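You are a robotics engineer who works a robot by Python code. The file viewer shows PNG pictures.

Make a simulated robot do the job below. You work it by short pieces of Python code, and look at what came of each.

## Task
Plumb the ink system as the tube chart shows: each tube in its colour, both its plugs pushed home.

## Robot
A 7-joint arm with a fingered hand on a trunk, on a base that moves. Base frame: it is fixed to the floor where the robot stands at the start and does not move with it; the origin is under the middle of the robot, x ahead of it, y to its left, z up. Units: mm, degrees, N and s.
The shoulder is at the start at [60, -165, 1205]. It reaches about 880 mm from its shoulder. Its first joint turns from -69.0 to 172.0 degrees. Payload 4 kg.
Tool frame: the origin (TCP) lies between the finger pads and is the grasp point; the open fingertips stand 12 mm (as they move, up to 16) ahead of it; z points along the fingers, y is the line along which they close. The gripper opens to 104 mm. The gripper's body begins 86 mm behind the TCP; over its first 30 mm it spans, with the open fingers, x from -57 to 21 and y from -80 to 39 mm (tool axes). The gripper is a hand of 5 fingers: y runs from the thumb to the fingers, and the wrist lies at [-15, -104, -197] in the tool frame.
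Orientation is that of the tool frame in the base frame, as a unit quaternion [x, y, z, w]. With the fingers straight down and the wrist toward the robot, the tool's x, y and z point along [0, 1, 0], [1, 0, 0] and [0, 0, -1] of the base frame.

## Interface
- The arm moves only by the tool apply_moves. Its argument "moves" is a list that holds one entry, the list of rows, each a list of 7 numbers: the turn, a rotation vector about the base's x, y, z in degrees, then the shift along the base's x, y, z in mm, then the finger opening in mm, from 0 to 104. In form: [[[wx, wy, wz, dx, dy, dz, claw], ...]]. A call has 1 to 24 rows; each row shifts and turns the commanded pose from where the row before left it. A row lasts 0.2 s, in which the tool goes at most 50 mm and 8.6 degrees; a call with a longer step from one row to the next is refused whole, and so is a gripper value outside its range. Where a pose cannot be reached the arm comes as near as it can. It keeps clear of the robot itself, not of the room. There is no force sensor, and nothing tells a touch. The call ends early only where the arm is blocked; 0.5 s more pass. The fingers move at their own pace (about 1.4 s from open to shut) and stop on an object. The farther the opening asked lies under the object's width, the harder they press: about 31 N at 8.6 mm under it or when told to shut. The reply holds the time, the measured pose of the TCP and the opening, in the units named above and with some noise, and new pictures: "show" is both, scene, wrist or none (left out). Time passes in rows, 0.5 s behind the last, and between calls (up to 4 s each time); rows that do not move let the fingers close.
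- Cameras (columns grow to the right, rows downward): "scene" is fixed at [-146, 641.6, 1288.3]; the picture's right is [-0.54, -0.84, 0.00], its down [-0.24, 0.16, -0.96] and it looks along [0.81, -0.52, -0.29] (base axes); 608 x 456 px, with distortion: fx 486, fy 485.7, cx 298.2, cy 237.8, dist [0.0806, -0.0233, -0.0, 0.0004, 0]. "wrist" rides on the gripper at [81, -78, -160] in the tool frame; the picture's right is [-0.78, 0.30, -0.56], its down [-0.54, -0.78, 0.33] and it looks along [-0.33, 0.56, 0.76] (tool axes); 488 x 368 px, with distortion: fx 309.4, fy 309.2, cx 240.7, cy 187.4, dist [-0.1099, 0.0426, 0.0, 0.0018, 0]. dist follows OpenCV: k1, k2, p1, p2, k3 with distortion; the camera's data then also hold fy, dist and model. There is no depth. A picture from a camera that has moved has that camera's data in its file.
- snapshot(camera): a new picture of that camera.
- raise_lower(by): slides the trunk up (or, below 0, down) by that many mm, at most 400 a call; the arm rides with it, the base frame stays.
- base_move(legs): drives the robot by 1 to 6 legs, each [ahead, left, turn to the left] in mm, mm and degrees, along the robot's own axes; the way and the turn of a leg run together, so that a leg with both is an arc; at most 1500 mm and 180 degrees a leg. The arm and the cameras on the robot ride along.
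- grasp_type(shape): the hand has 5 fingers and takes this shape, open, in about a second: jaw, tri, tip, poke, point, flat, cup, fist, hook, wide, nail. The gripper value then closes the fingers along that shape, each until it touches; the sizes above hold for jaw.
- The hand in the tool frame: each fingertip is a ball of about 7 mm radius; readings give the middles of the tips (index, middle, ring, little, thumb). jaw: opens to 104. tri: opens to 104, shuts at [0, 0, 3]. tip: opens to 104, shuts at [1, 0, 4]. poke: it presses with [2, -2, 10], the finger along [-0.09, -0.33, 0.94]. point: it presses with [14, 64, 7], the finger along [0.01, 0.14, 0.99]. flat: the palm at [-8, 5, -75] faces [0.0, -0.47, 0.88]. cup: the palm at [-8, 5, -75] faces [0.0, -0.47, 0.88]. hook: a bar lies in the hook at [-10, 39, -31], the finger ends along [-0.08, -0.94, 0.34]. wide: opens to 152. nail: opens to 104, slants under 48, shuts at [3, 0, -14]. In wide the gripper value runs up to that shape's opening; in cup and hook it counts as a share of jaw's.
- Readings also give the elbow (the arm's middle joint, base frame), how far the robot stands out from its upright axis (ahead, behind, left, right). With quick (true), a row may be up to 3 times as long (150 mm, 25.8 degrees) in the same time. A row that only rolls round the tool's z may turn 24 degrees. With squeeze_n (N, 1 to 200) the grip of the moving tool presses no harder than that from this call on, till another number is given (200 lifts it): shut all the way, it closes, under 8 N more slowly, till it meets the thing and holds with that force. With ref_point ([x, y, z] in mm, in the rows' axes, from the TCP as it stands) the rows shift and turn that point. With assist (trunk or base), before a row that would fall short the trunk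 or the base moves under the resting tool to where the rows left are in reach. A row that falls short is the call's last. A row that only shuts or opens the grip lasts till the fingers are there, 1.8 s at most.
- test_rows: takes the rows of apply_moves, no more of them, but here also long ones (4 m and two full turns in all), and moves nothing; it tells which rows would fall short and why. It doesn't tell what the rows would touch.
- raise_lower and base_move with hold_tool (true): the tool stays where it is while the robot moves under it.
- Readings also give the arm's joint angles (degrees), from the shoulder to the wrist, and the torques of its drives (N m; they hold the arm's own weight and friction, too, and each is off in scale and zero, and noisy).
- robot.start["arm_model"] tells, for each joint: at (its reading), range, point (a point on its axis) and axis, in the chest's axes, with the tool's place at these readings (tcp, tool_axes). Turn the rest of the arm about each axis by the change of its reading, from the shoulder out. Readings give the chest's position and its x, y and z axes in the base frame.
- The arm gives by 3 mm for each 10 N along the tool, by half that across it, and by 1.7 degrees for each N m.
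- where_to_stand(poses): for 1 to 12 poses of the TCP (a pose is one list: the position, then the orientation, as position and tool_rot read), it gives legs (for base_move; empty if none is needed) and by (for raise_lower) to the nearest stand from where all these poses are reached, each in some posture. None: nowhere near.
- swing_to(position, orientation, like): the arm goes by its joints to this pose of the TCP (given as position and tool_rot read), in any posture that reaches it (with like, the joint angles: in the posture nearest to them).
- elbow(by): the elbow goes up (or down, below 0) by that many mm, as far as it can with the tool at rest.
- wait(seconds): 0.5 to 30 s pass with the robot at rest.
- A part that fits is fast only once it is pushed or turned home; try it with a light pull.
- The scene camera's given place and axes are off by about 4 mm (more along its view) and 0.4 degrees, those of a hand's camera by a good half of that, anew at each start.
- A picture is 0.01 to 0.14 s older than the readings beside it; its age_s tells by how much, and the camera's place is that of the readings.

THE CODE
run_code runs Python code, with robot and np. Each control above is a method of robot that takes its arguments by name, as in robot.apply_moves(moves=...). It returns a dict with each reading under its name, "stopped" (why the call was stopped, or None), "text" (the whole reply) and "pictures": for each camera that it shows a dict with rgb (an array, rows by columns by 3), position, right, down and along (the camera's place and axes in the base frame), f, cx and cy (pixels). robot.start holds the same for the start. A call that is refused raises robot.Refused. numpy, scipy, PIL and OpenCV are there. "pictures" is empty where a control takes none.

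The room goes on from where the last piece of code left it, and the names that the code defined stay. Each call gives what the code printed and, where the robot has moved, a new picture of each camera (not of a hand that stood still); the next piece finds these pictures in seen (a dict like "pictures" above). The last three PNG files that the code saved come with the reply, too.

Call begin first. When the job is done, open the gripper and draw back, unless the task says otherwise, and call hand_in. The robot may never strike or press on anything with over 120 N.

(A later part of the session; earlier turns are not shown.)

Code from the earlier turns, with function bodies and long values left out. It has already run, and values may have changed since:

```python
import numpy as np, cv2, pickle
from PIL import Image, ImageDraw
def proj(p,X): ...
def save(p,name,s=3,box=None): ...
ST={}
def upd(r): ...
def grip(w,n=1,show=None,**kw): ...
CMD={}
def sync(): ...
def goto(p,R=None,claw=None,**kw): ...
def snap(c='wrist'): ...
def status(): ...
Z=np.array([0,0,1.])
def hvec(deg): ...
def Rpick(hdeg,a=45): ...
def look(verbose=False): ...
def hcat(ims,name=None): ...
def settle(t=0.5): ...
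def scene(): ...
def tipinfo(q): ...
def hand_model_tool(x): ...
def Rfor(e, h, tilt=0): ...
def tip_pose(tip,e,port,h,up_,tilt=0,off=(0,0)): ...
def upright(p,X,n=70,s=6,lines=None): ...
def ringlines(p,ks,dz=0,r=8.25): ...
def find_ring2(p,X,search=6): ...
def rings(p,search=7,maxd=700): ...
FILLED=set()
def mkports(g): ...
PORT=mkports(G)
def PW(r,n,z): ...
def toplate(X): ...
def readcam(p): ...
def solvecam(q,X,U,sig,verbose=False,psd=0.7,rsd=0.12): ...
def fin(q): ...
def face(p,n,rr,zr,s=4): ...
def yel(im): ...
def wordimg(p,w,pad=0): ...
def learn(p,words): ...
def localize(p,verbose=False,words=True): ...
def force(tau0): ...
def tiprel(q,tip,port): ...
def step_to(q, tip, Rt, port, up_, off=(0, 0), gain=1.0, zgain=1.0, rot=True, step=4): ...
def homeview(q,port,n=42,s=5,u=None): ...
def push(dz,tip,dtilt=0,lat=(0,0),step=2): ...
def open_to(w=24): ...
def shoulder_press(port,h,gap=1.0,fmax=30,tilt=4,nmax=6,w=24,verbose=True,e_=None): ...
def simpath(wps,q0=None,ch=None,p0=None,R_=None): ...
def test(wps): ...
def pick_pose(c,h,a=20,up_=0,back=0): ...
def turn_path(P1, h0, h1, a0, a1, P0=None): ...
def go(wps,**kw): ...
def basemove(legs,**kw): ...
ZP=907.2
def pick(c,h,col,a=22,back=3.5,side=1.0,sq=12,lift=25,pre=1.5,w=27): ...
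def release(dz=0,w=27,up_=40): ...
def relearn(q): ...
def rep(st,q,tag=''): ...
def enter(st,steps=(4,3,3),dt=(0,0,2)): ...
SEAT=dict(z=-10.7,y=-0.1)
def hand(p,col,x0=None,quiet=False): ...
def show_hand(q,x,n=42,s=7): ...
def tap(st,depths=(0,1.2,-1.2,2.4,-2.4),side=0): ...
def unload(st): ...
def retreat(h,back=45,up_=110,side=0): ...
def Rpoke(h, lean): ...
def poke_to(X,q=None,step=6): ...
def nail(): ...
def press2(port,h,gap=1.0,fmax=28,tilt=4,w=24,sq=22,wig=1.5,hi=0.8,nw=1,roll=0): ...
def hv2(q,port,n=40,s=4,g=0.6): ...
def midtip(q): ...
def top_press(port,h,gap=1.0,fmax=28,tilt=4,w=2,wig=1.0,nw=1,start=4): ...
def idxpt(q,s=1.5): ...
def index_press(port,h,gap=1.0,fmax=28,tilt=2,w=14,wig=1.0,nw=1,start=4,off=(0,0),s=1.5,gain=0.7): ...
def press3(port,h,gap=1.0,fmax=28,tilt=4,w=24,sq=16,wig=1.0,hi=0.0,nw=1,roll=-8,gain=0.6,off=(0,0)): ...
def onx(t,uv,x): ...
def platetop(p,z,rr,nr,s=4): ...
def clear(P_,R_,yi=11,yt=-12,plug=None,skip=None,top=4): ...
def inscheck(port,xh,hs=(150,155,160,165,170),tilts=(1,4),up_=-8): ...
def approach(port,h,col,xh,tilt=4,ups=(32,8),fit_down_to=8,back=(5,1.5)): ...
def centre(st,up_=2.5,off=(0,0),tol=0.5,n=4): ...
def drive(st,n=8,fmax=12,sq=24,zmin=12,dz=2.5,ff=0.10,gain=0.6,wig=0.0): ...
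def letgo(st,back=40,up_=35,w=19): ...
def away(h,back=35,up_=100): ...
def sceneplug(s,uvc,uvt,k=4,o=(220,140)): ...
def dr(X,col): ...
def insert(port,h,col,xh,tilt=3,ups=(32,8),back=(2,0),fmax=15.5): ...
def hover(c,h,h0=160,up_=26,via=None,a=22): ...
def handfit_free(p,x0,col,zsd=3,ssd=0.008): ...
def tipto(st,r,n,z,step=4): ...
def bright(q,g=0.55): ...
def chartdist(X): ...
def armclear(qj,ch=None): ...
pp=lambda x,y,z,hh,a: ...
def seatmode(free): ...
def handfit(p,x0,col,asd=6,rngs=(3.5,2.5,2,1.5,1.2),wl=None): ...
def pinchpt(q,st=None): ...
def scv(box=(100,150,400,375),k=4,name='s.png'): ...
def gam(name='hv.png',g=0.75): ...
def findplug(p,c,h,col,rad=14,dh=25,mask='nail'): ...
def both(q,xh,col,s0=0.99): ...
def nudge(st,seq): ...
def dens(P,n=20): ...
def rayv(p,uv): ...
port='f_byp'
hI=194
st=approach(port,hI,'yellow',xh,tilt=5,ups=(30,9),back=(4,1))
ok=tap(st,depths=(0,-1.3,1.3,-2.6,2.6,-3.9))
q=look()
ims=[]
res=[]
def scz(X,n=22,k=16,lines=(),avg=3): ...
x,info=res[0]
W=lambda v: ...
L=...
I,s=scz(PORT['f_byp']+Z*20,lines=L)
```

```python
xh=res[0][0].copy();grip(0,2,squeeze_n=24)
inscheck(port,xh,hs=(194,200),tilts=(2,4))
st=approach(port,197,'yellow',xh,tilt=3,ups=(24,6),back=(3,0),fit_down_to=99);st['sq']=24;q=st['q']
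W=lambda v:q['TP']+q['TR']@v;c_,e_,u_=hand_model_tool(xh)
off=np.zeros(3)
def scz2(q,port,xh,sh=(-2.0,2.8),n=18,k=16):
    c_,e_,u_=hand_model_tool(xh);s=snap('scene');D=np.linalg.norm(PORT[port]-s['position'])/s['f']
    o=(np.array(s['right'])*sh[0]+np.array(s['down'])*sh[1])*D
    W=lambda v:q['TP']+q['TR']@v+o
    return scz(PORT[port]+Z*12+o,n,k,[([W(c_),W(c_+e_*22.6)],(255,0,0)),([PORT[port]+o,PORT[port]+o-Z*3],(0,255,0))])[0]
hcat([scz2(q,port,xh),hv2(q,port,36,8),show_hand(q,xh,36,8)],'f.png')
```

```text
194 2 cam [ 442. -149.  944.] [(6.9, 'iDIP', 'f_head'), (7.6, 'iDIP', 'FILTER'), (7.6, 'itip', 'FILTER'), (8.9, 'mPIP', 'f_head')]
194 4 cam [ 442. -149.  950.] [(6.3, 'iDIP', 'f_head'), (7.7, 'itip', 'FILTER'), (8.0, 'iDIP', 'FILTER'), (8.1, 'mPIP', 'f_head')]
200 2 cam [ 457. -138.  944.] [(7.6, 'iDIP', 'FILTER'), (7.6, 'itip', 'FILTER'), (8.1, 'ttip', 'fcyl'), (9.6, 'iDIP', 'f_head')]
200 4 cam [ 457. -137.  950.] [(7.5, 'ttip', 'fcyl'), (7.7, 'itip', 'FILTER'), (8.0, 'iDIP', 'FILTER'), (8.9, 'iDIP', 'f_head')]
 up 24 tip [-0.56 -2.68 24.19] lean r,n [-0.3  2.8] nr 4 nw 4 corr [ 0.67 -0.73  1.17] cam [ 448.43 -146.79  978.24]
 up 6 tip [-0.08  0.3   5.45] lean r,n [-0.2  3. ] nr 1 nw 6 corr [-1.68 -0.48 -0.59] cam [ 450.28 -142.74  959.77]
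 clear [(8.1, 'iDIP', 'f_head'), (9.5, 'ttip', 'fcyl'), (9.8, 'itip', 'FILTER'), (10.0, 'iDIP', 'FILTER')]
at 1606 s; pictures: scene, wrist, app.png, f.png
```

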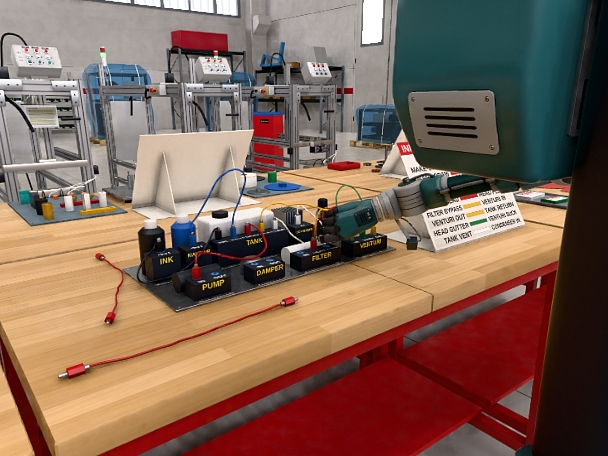

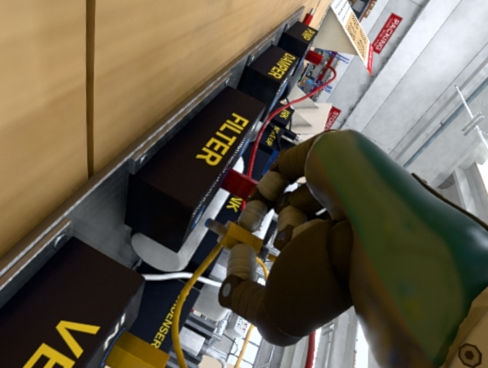

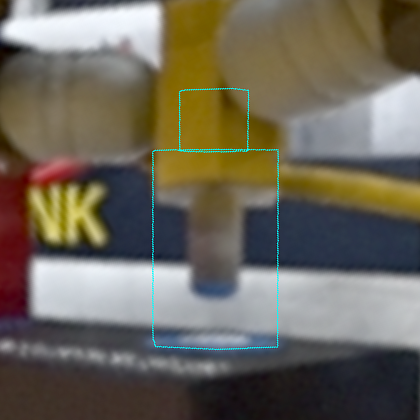

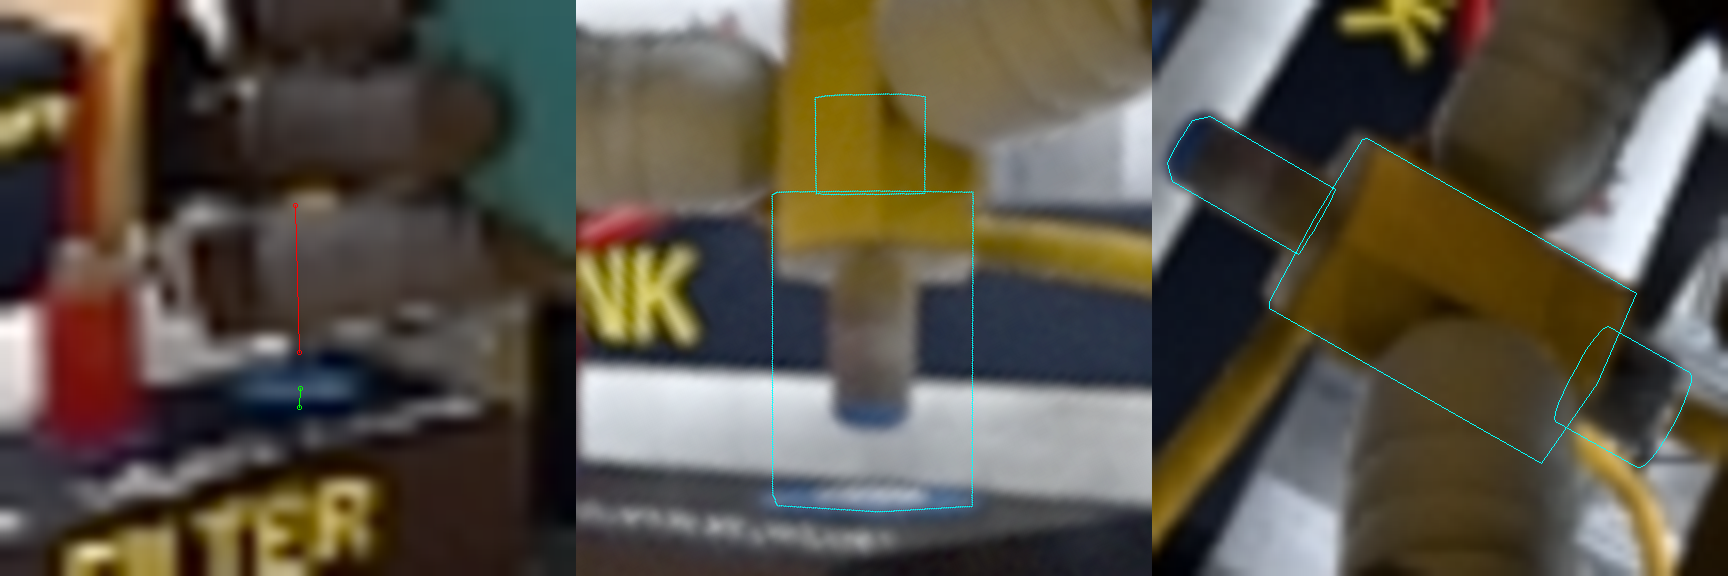

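```python
xh[3]=12.2;xh[4]=4.7
st=approach(port,197,'yellow',xh,tilt=5,ups=(6,),back=(0,),fit_down_to=99);st['sq']=24;q=st['q']
hcat([scz2(q,port,xh),hv2(q,port,36,8),show_hand(q,xh,36,8)],'f.png')
ok=tap(st,depths=(0,));print(ok)
```

```text
up 6 tip [-1.17 -0.43  6.87] lean r,n [-1.6  4.8] nr 0 nw 6 corr [ 0.67 -0.44  1.24] cam [ 448.06 -141.75  948.29]
 clear [(7.3, 'iDIP', 'f_head'), (8.7, 'ttip', 'fcyl'), (9.9, 'itip', 'FILTER'), (10.0, 'iDIP', 'FILTER')]
  centre tip [ 0.05 -0.12  1.53] F [-0. -0. -0.] nw 6 nr 0 cam z 942.9 dist 23.7
  tap 0.0 tip [ 0.1   0.38 -2.44] F [-0.26 -1.01  1.78] nw 7 nr 0 cam z 938.9 dist 22.8
True
at 1610 s; pictures: scene, wrist, app.png, f.png, ent.png
```

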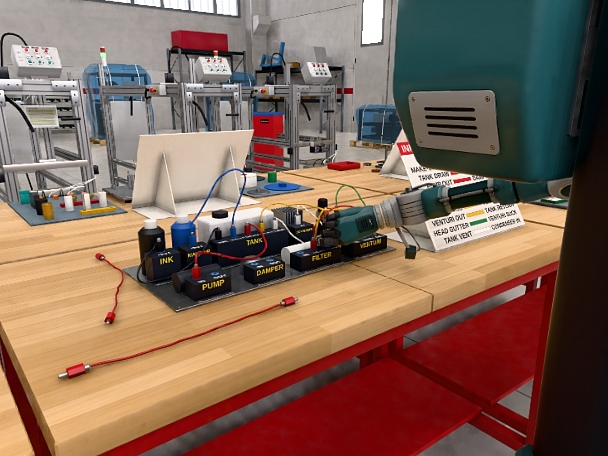

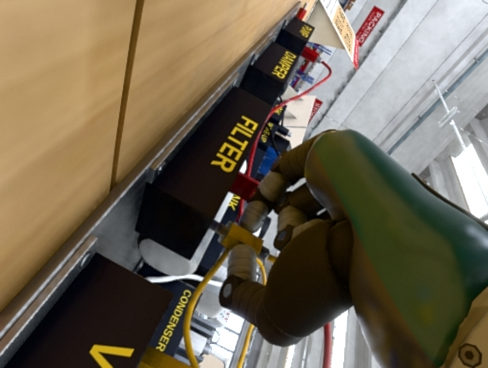

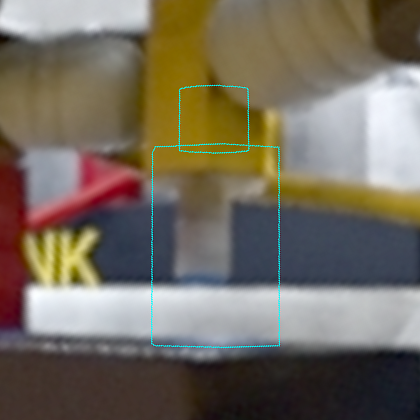

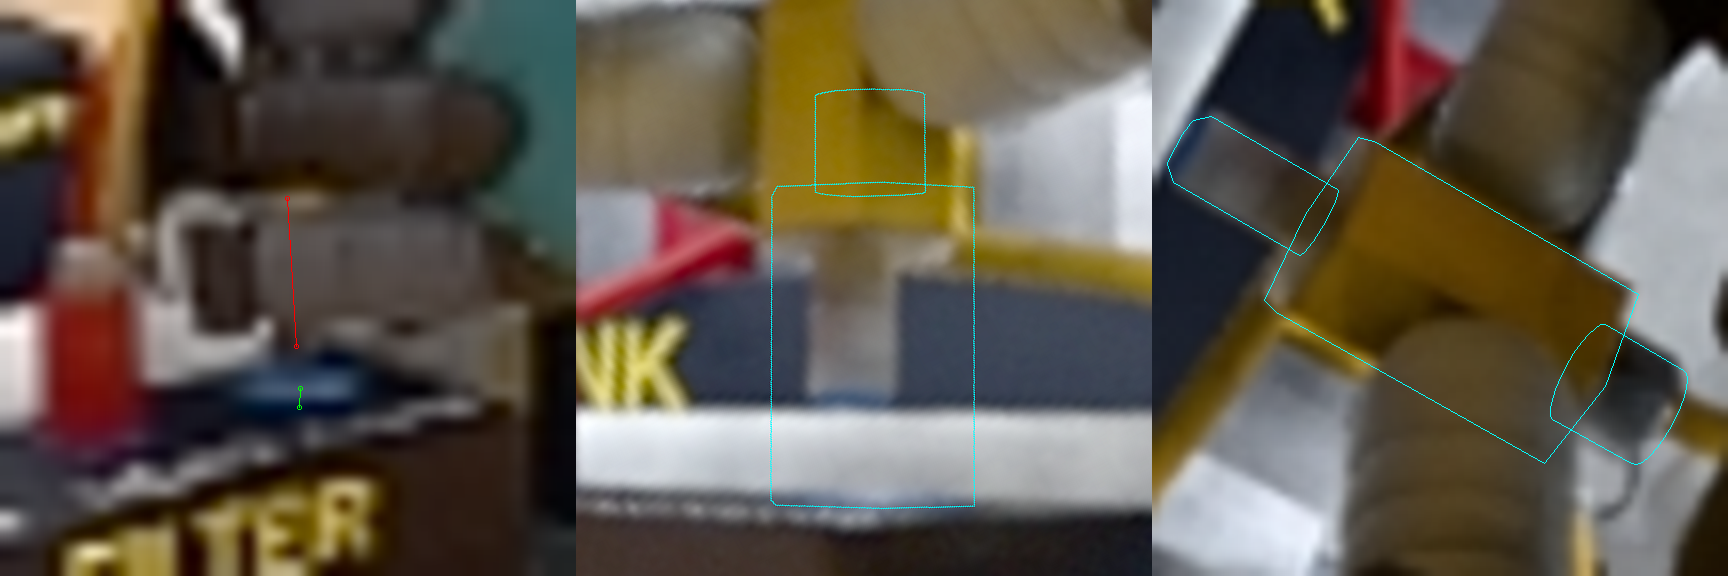

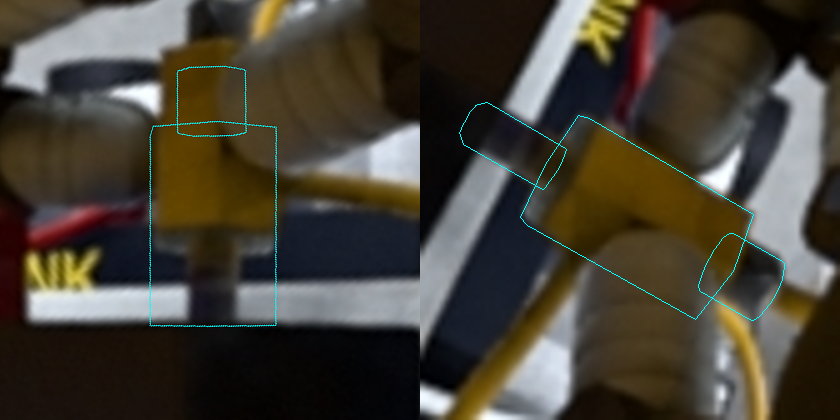

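```python
F=drive(st,n=12,fmax=15.5,zmin=8)
```

```text
start pinch [-1.24  2.52 20.37] F [-0.26 -1.01  1.78] nw 7 cam z 938.8 dist 22.8
   upright pinch [-0.72  1.49 20.63] F [ 0.31 -0.07  2.32] nw 7 cam z 939.1 dist 22.8
   upright pinch [-0.6   1.08 20.59] F [4.01 2.48 1.29] nw 7 cam z 938.8 dist 22.8
   push pinch [-0.34  0.64 20.11] F [3.56 1.87 3.1 ] nw 7 cam z 938.0 dist 22.8
   push pinch [-0.48 -0.12 18.  ] F [4.93 3.05 5.03] nw 8 cam z 935.7 dist 22.8
   push pinch [-0.26 -0.58 16.42] F [3.8  3.03 6.74] nw 7 cam z 933.9 dist 22.8
   push pinch [-0.4  -0.62 15.42] F [2.99 2.32 9.72] nw 5 cam z 932.9 dist 22.8
   push pinch [ 0.12 -1.02 14.61] F [ 2.68  2.87 11.05] nw 4 cam z 932.0 dist 22.8
   push pinch [ 0.21 -0.88 10.6 ] F [2.1  2.6  9.98] nw 4 cam z 928.0 dist 23.3
   push pinch [ 0.33 -0.93 10.39] F [ 1.43  2.6  13.86] nw 4 cam z 927.7 dist 23.3
   push pinch [-0.26 -0.37  9.63] F [ 1.38  3.   17.07] nw 4 cam z 926.0 dist 23.3
at 1616 s; pictures: scene, wrist, drv.png
```

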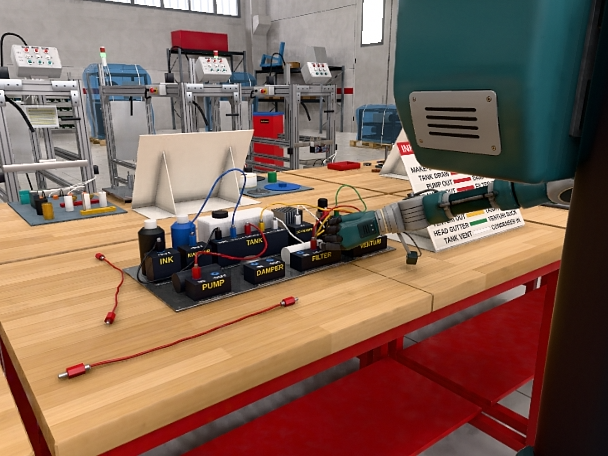

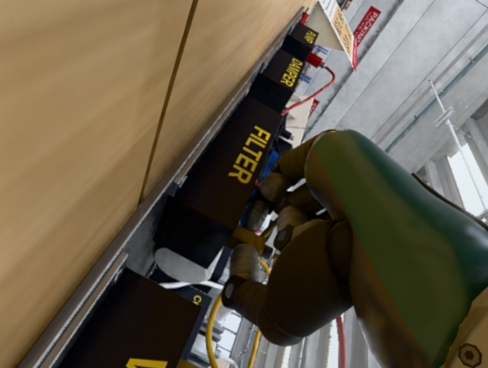

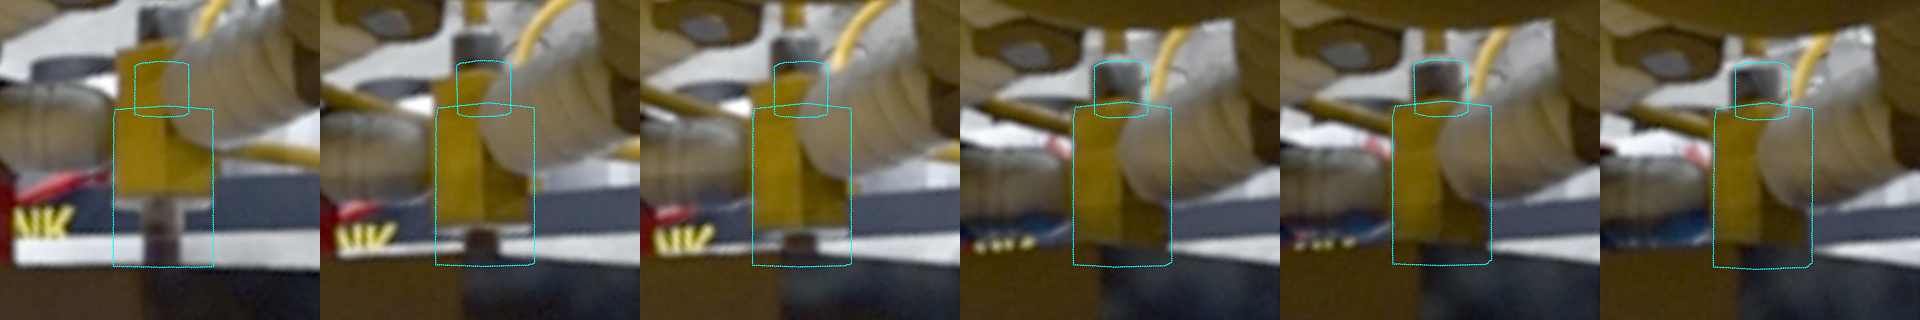

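```python
q=letgo(st,36,35,w=17);FILLED.add('f_byp')
away(197,45,80);upd(robot.elbow(by=60));sync();status()
s=scv((220,140,520,365))
```

```text
pos [668.8, -40.6, 1067.5] err [0. 0. 0.] [0. 0. 0.] q [61.5, 76.4, -95.5, 110.2, 15.1, 18.4, -34.7] open 26.2 base [147.9, 149.7, -0.7] chest [149.8, 143.8, 1357.0]
at 1626 s; pictures: scene, wrist, hv.png, s.png
```

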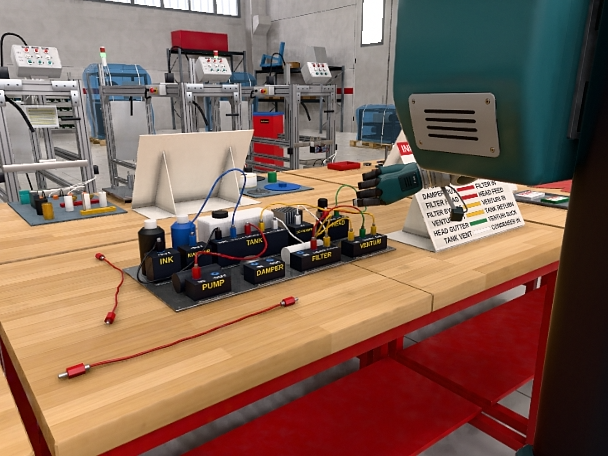

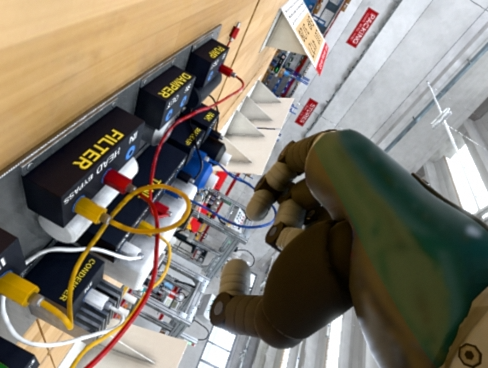

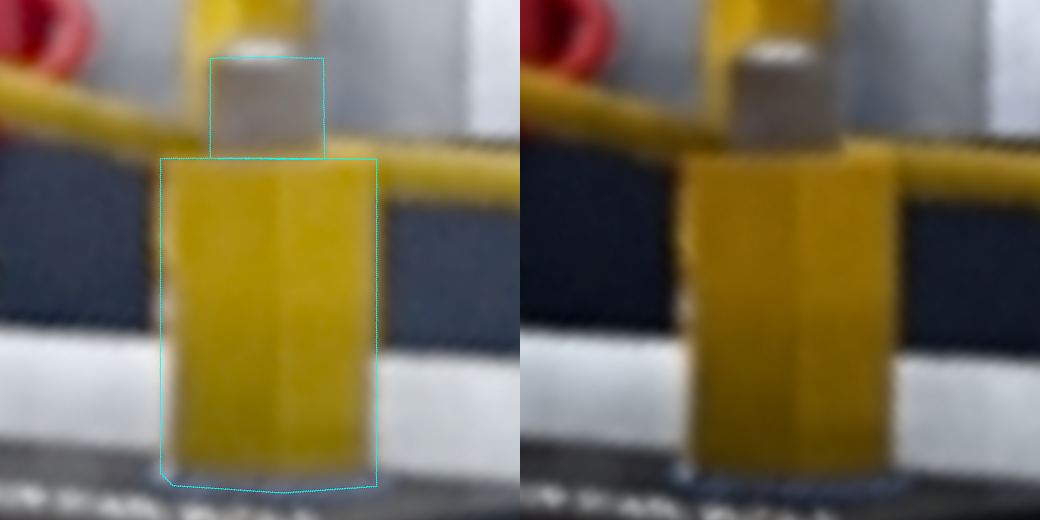

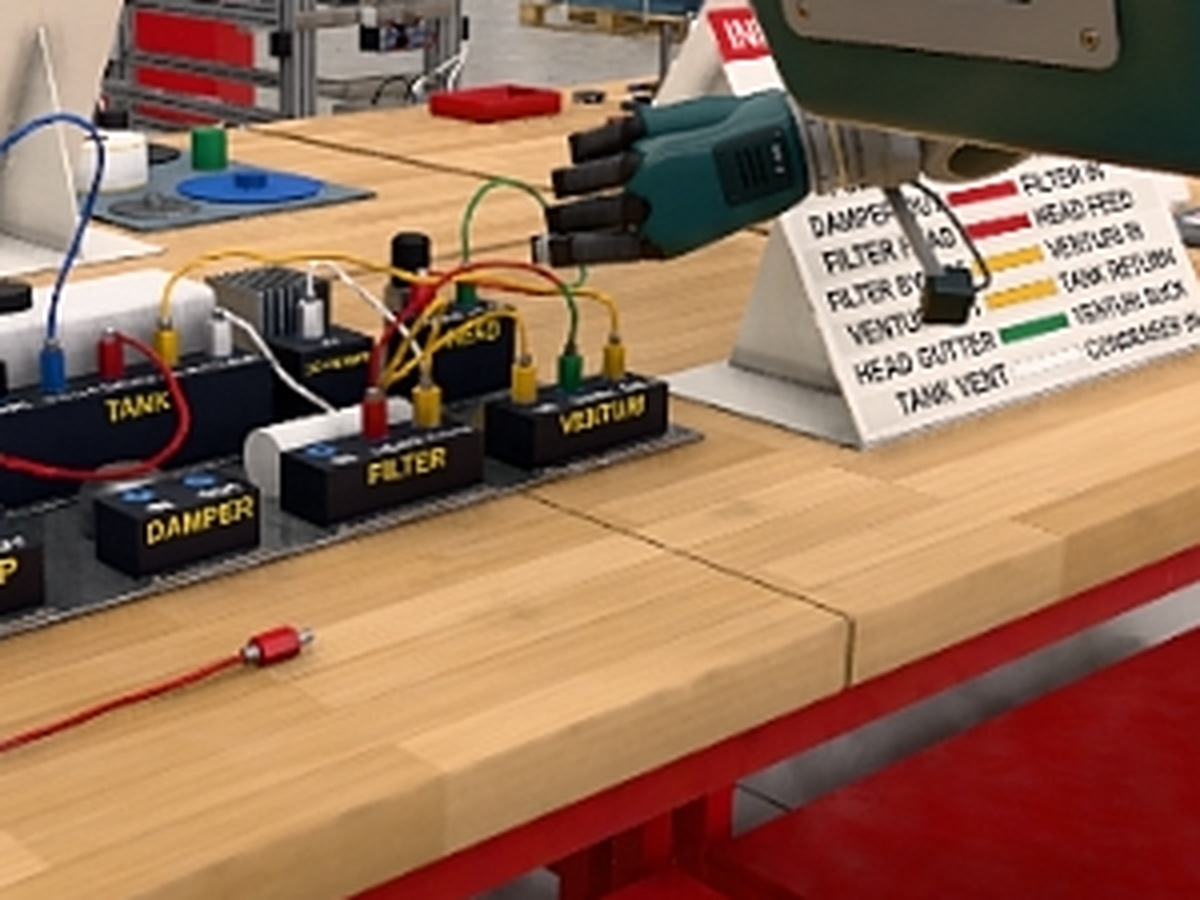

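```python
c,h=sceneplug(s,(275,645),(312,635));c=np.array([585,194,ZP])
Ph,Rh=pick_pose(c,h,22,28,3.5);P0=np.array([620,100,1075.])
w1=[(P0,Rpick(200,10))]+turn_path(Ph+Z*90,200,h,10,22,P0)+[(Ph,Rh)]
print(simpath(w1));print(test(w1))
e0=np.array([np.cos(0.3),0,np.sin(0.3)]);Pa=PORT['f_in']+hvec(160)*55;Pa[2]=1010
P_,R_=tip_pose(np.array([27,0,-4.]),e0,'f_in',160,-8,5)
w2=turn_path(np.array([620,130,1000.]),h,170,22,20,Ph)+[(np.array([660,100,1030.]),Rpick(162,-25)),(Pa,Rfor(e0,160,8)),(P_,R_)]
print(simpath(w1+w2))
```

```text
scene plug [579.11 200.55 907.2 ] 270.8927204302161
(True, array([  81.,  -18., -144.,   44.,  -37.,   90.,   53.]), 3, 'elbow z', 1293)
every row is in reach
(False, array([   1.,  -11.,    2.,   97., -149.,   34.,   59.]), 3, 'elbow z', 1020)
at 1626 s; pictures: scene, wrist
```

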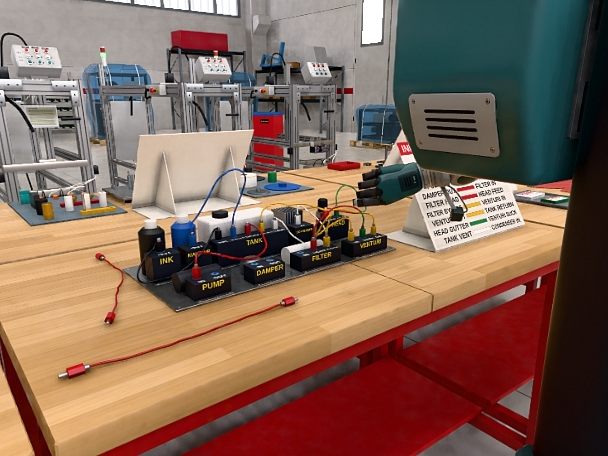

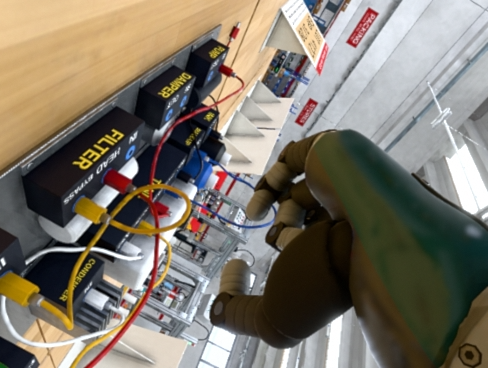

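```python
w0=[(np.array([630,60,1090.]),Rpick(150,-55))]
print(simpath(w0));go(w0,step=25,astep=6);status()
basemove([[0,100,0]])
P0=np.array([620,160,1075.])
w1=[(P0,Rpick(150,20))]+turn_path(Ph+Z*90,150,h,20,22,P0)+[(Ph,Rh)]
print(simpath(w1));print(test(w1))
w2=turn_path(np.array([620,130,1000.]),h,160,22,20,Ph)+[(np.array([660,100,1030.]),Rpick(155,-25)),(Pa,Rfor(e0,160,8)),(P_,R_)]
print(simpath(w1+w2))
```

```text
(True, array([  7.,  25., -31., 136.,  -4., -71., -36.]), 8, 'elbow z', 1049)
pos [628.7, 59.9, 1091.3] err [-1.3 -0.1  1.3] [ 0.08 -0.01 -0.01] q [6.3, 25.3, -31.0, 136.6, -3.7, -70.9, -35.6] open 26.5 base [147.9, 149.7, -0.7] chest [149.6, 146.1, 1356.9]
pos [629.9, 156.7, 1091.1] err [0. 0. 0.] [0. 0. 0.] q [6.5, 25.3, -31.0, 136.6, -3.5, -71.0, -35.7] open 26.5 base [145.8, 246.8, -0.6] chest [150.2, 242.9, 1357.8]
(True, array([  67.,    9., -100.,   63.,   95., -105., -117.]), 3, 'elbow z', 1052)
every row is in reach
(True, array([ 32.,  51., -68.,  97., -40., -24.,  24.]), 3, 'elbow z', 1052)
at 1631 s; pictures: scene, wrist
```

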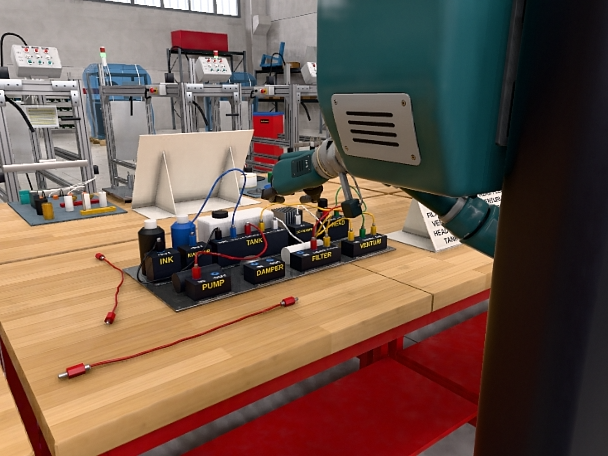

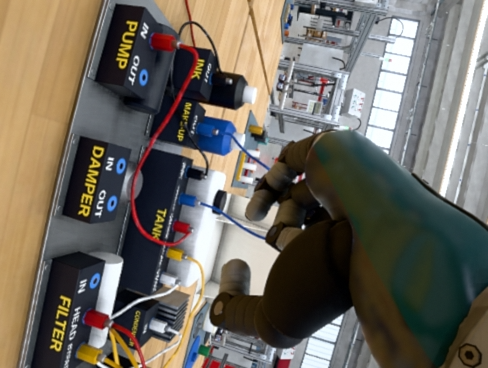

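```python
upd(robot.elbow(by=200));sync();status()
print(simpath(w1),simpath(w1+w2))
go(w1[:1],step=25,astep=6);status()
if ST['elbow'][2]<1230: upd(robot.elbow(by=1270-ST['elbow'][2]));sync();status()
r=simpath(w1[1:]);print(r)
if r[0] and r[2]>8:
    go(w1[1:],step=25,astep=7);settle(0.5);status();q=look(True);save(q,'w.png',2)
    c,h,info=findplug(q,c,h,'red',rad=18,dh=25);info['im'].save('f.png')
```

```text
pos [629.7, 156.9, 1091.2] err [0. 0. 0.] [0. 0. 0.] q [63.3, 50.6, -94.8, 136.6, -3.3, -74.4, 20.1] open 26.5 base [145.8, 247.0, -0.6] chest [152.3, 242.0, 1359.8]
(True, array([  67.,    9., -101.,   63.,   97., -104., -116.]), 5, 'elbow z', 1226) (True, array([ 34.,  52., -71.,  97., -42., -26.,  28.]), 5, 'elbow z', 1175)
pos [619.6, 160.2, 1076.6] err [-0.4  0.2  1.6] [ 0.2  -0.13 -0.06] q [71.0, 55.2, -82.4, 103.1, 107.5, -53.3, -17.5] open 26.5 base [145.9, 247.1, -0.6] chest [151.7, 241.8, 1357.1]
(True, array([  67.,    9., -100.,   63.,   96., -105., -116.]), 4, 'elbow z', 1222)
at 1636 s; pictures: scene, wrist
```

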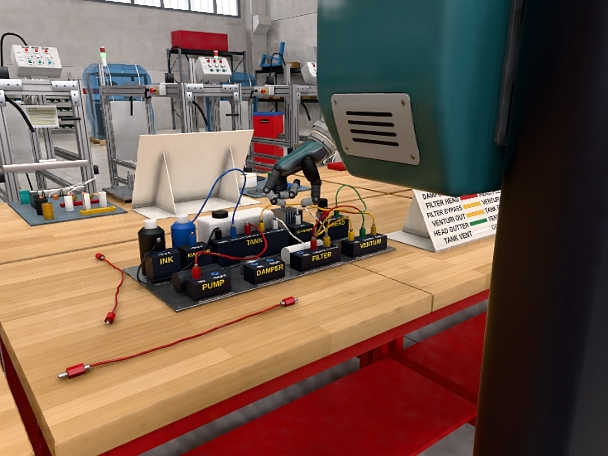

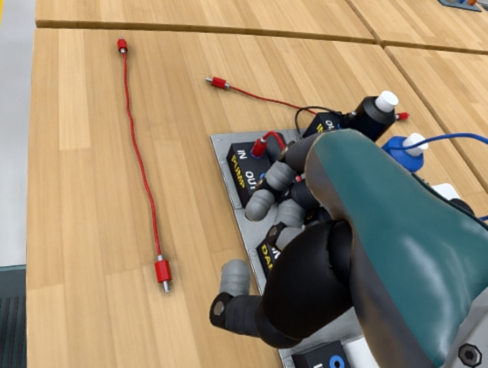

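```python
P1=Ph+Z*30
w=[(P1+[0,-10,10],Rpick(165,22))]+turn_path(P1,165,h,22,22,P1+[0,-10,10])+[(Ph,Rh)]
r=simpath(w);print(r)
if r[0] and r[2]>6:
    go(w,step=25,astep=7);settle(0.5);status();q=look(True);save(q,'w.png',2)
    c,h,info=findplug(q,c,h,'red',rad=18,dh=25);info['im'].save('f.png')
```

```text
(True, array([  68.,    9., -102.,   63.,   97., -104., -116.]), 9, 'elbow z', 1225)
pos [583.7, 192.6, 920.8] err [-1.49 -2.03  0.19] [ 0.24  0.22 -0.19] q [68.0, 9.7, -101.8, 64.5, 97.6, -103.6, -115.7] open 26.5 base [145.8, 247.1, -0.6] chest [152.2, 243.4, 1358.6]
 plug [586.02 193.93 907.16 274.38  -0.03   2.51] -> [586.02 193.93] coarse [586.54 193.83] 270 score 0.37 n 98 med 0.16 rings 0
at 1643 s; pictures: scene, wrist, w.png, f.png
```

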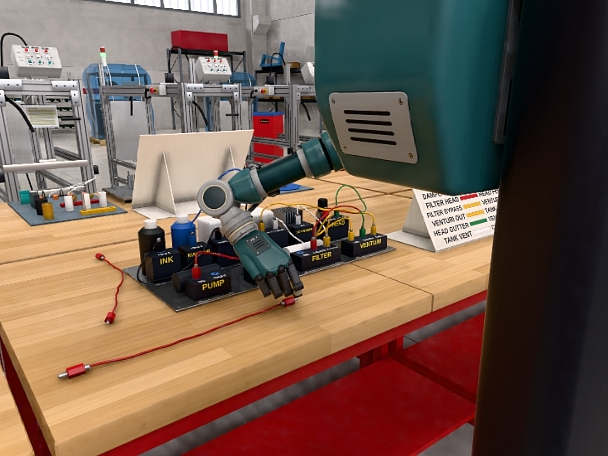

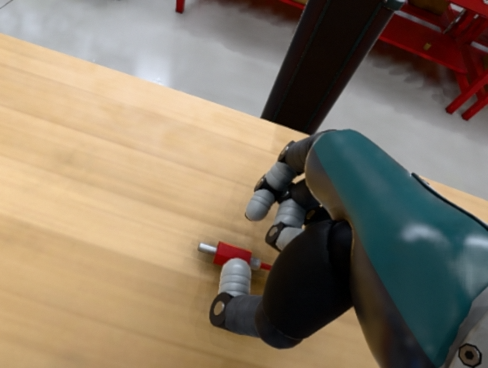

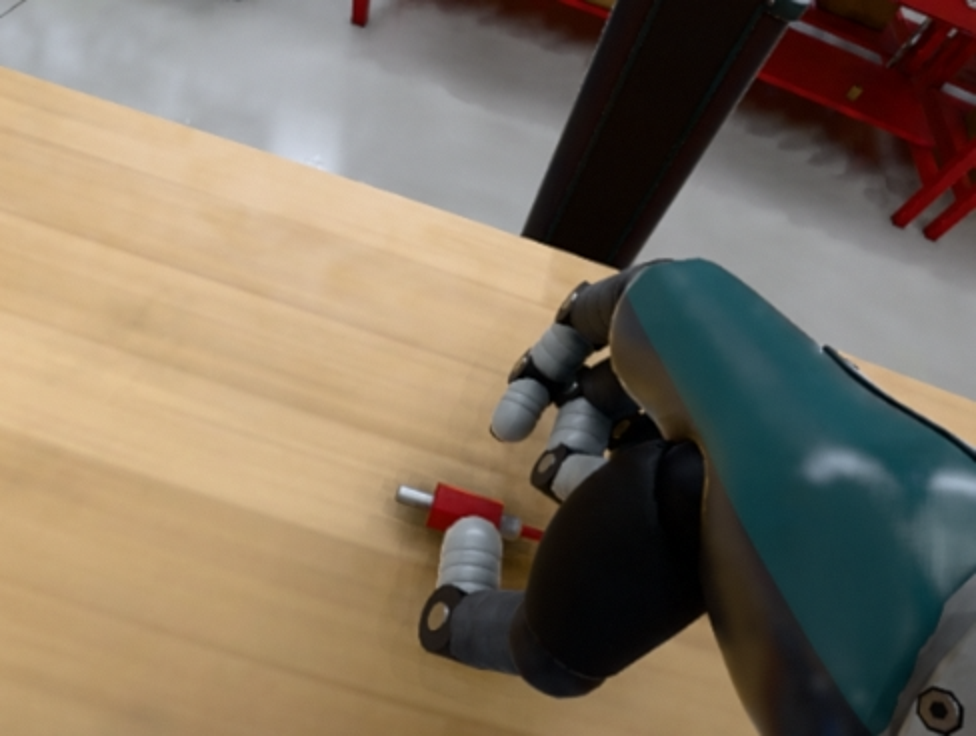

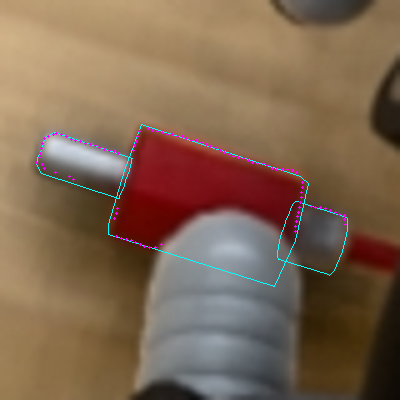

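```python
xh,ih,h=pick(c,h,'red',a=22,pre=1.0,lift=15)
o=both(look(),xh,'red');status()
```

```text
plug [586.02 193.86 907.14 274.3   -0.04   2.16] -> [586.02 193.86] coarse [586.65 194.15] 273 score 0.36 n 98 med 0.16 rings 0
 plug [585.45 193.85 904.91 274.47  -0.02   0.07] -> [585.45 193.85] coarse [586.6  194.09] 274 score 0.64 n 138 med 0.09 rings 0
 down: e [-1.5  -0.39 -2.09] F [ 0.81 -0.11  4.19]
 shut: open 12.7 idx [  2.9  12.5 -14.6] thb [  2.4 -12.7 -15.6] dist 25.2
 lifted: open 11.2 idx [  2.6  11.6 -13.4] thb [  2.4 -12.7 -15.6] dist 24.4
 hand: c [ 5.98  0.07 -9.81] ang [20.94  2.08  2.5 ] s 0.993 tip [26.97  0.88 -1.78] near [ -0.04 -10.84] ymid -0.5 n 110 med 0.09 cost 16
 hand: c [ 5.99  0.04 -9.79] ang [21.18  2.46  2.73] s 0.996 tip [26.99  1.01 -1.65] near [ -0.08 -10.83] ymid -0.5 n 108 med 0.11 cost 19
 hand: c [  6.33  -0.31 -10.47] ang [21.14  2.43  2.68] s 0.991 tip [27.24  0.64 -2.39] near [ -0.44 -11.65] ymid -0.5 n 108 med 0.11 cost 19
pos [586.4, 195.5, 908.6] err [ 0.93 -0.27 -0.44] [ 0.35 -0.05 -0.25] q [66.8, 7.9, -102.6, 62.7, 94.8, -103.6, -118.8] open 11.2 base [145.8, 247.0, -0.6] chest [153.1, 244.3, 1359.4]
at 1649 s; pictures: scene, wrist, pick.png
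```

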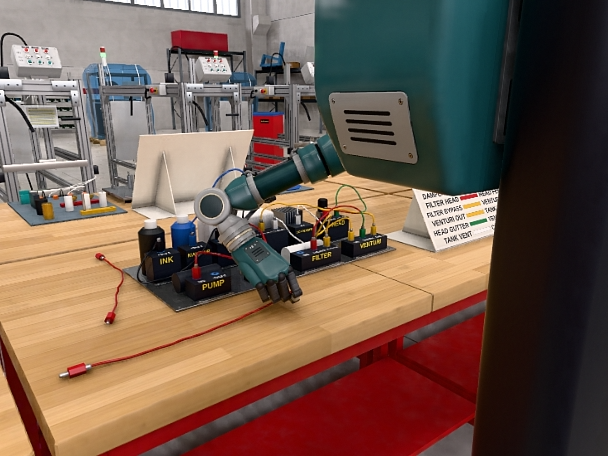

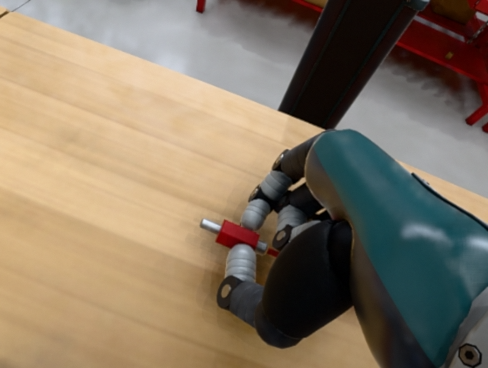

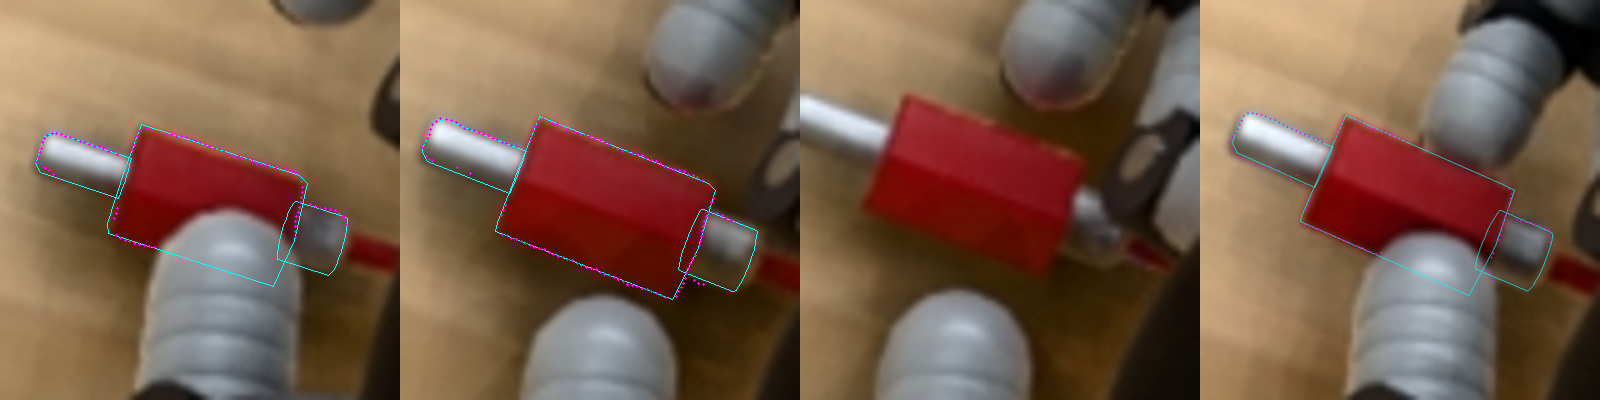

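```python
grip(0,2,squeeze_n=18)
hI=160;port='f_in'
Pa=PORT[port]+hvec(hI)*55;Pa[2]=1015
w=[(CMD['p']+[-5,-25,25],Rpick(h-15,22)),(np.array([570,90,960.]),Rpick(215,22)),(np.array([570,0,975.]),Rpick(175,22))]
r=simpath(w);print(r);go(w,step=22,astep=6);status()
basemove([[0,-110,0]],hold_tool=True)
w=[(np.array([620,40,1030.]),Rpick(160,-15)),(Pa,Rfor(ih['e'],hI,8))]
r=simpath(w);print(r);go(w,step=18,astep=6);settle(0.5);status()
q=look(True);x2,i2=hand(q,'red',xh);i2['ims'][0].save('f.png');save(q,'w.png',2);s=scv((150,150,450,375))
inscheck(port,x2,hs=(155,160,165),tilts=(4,))
```

```text
(True, array([ 60.,  61., -83.,  83., 122., -74., -70.]), 11, 'elbow z', 1224)
pos [571.0, -0.3, 973.2] err [ 1.  -0.3 -1.8] [ 0.02 -0.19  0.32] q [60.9, 61.0, -83.8, 83.6, 122.0, -73.3, -69.1] open 10.4 base [145.8, 247.1, -0.6] chest [151.4, 240.6, 1357.1]
pos [570.5, -1.8, 973.6] err [0. 0. 0.] [0. 0. 0.] q [63.4, 52.7, -87.4, 91.3, 117.6, -64.0, -54.8] open 10.4 base [148.6, 133.7, -0.6] chest [150.7, 129.9, 1355.4]
(True, array([ 52.,  43., -90., 117., -14., -55.,  12.]), 22, 'elbow z', 1194)
pos [687.5, 85.5, 1014.7] err [-1.75  1.45 -0.3 ] [ 0.27  0.02 -0.19] q [50.2, 43.3, -88.2, 117.4, -14.8, -55.3, 11.0] open 9.8 base [148.6, 134.0, -0.6] chest [151.2, 130.5, 1355.4]
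rings ['p_out', 'd_in', 'd_out', 'f_in'] words {'INK': 2, 'TANK': 3, 'DAMPER': 4, 'FILTER': 4, 'MAKEUP': 2} corr [ 0.81 -0.44  0.44  0.05 -0.13  0.07] res 0.19 sd [0.15 0.09 0.08]
 hand: c [ 6.75 -0.56 -9.6 ] ang [13.81  2.5   4.75] s 0.981 tip [28.31  0.41 -4.3 ] near [ -0.72 -10.45] ymid -0.3 n 81 med 0.11 cost 17
155 4 cam [ 246. -179.  934.] [(5.4, 'itip', 'fcyl'), (7.5, 'iDIP', 'fcyl'), (11.3, 'ptop', 'fcyl'), (11.6, 'itip', 'FILTER')]
160 4 cam [ 261. -179.  934.] [(6.0, 'itip', 'fcyl'), (8.9, 'iDIP', 'fcyl'), (10.7, 'tmid', 'f_head'), (11.2, 'ptop', 'fcyl')]
165 4 cam [ 277. -179.  934.] [(6.7, 'itip', 'fcyl'), (8.0, 'tIP', 'f_head'), (8.7, 'tmid', 'f_head'), (10.4, 'iDIP', 'fcyl')]
at 1661 s; pictures: scene, wrist, f.png, w.png, s.png
```

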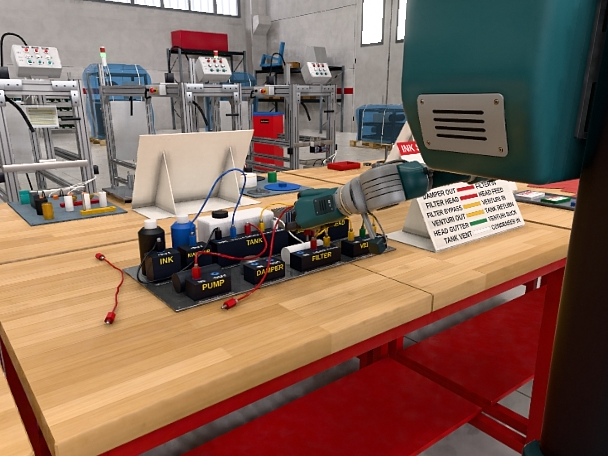

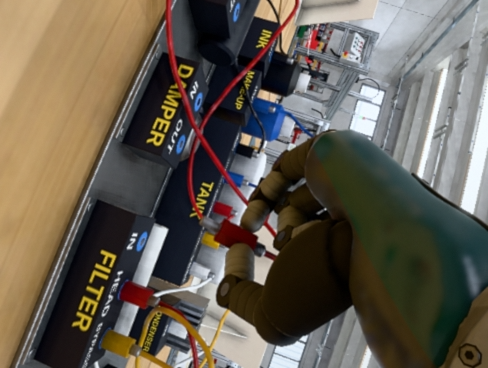

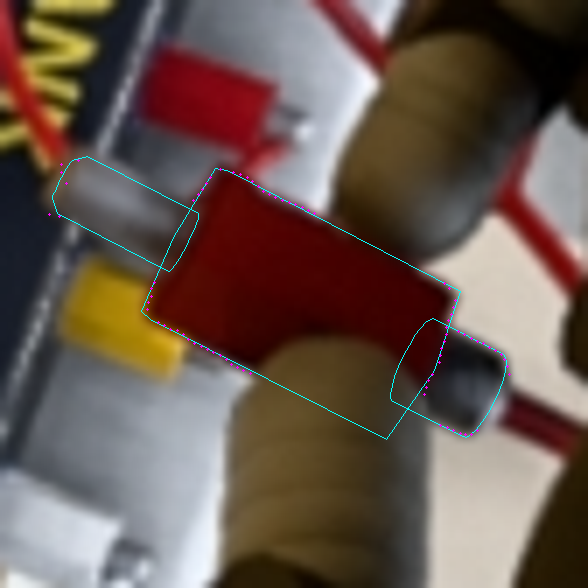

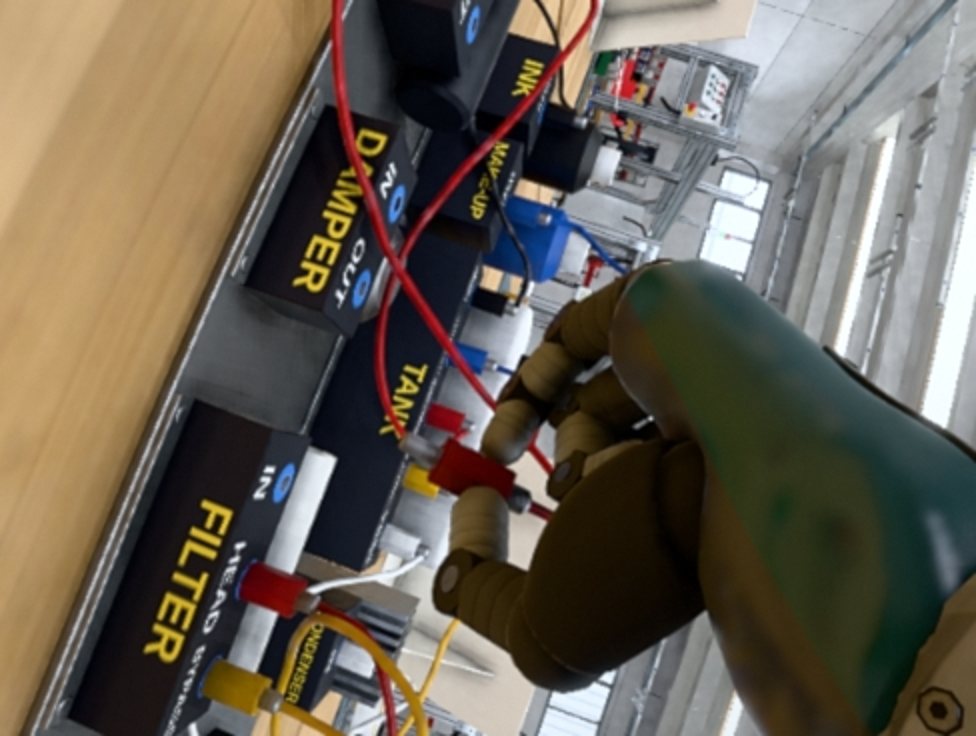

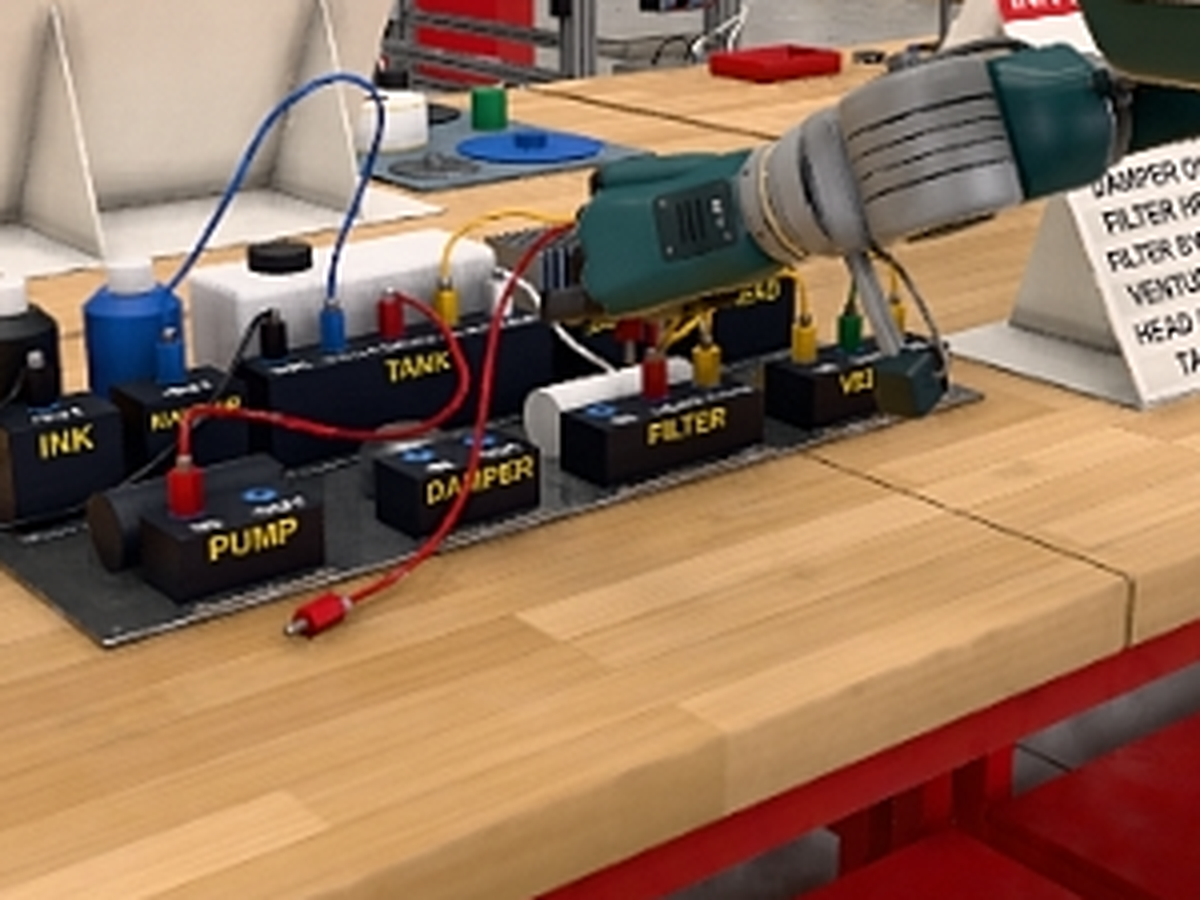

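```python
print(sceneplug(s,(320,612),(290,630),o=(150,150)))
Rn=Rfor(ih['e'],165,25)
w=[(np.array([610,70,1015.]),Rn),(np.array([530,45,1010.]),Rn)]
print(simpath(w),test(w))
go(w,step=18,astep=6);settle(0.5);status();s=scv((150,150,450,375))
```

```text
scene plug [632.07 297.43 907.2 ] 118.13871103029643
(array([632.07, 297.43, 907.2 ]), np.float64(118.13871103029643))
(True, array([ 45.,  63., -93., 141.,  -7., -52.,  12.]), 3, 'elbow z', 1203) every row is in reach
pos [531.5, 44.4, 1011.8] err [ 1.5 -0.6  1.8] [-0.02  0.14 -0.16] q [44.6, 62.7, -91.8, 140.6, -7.1, -52.5, 12.0] open 9.7 base [148.6, 134.0, -0.6] chest [149.2, 130.1, 1356.7]
at 1664 s; pictures: scene, wrist, s.png
```

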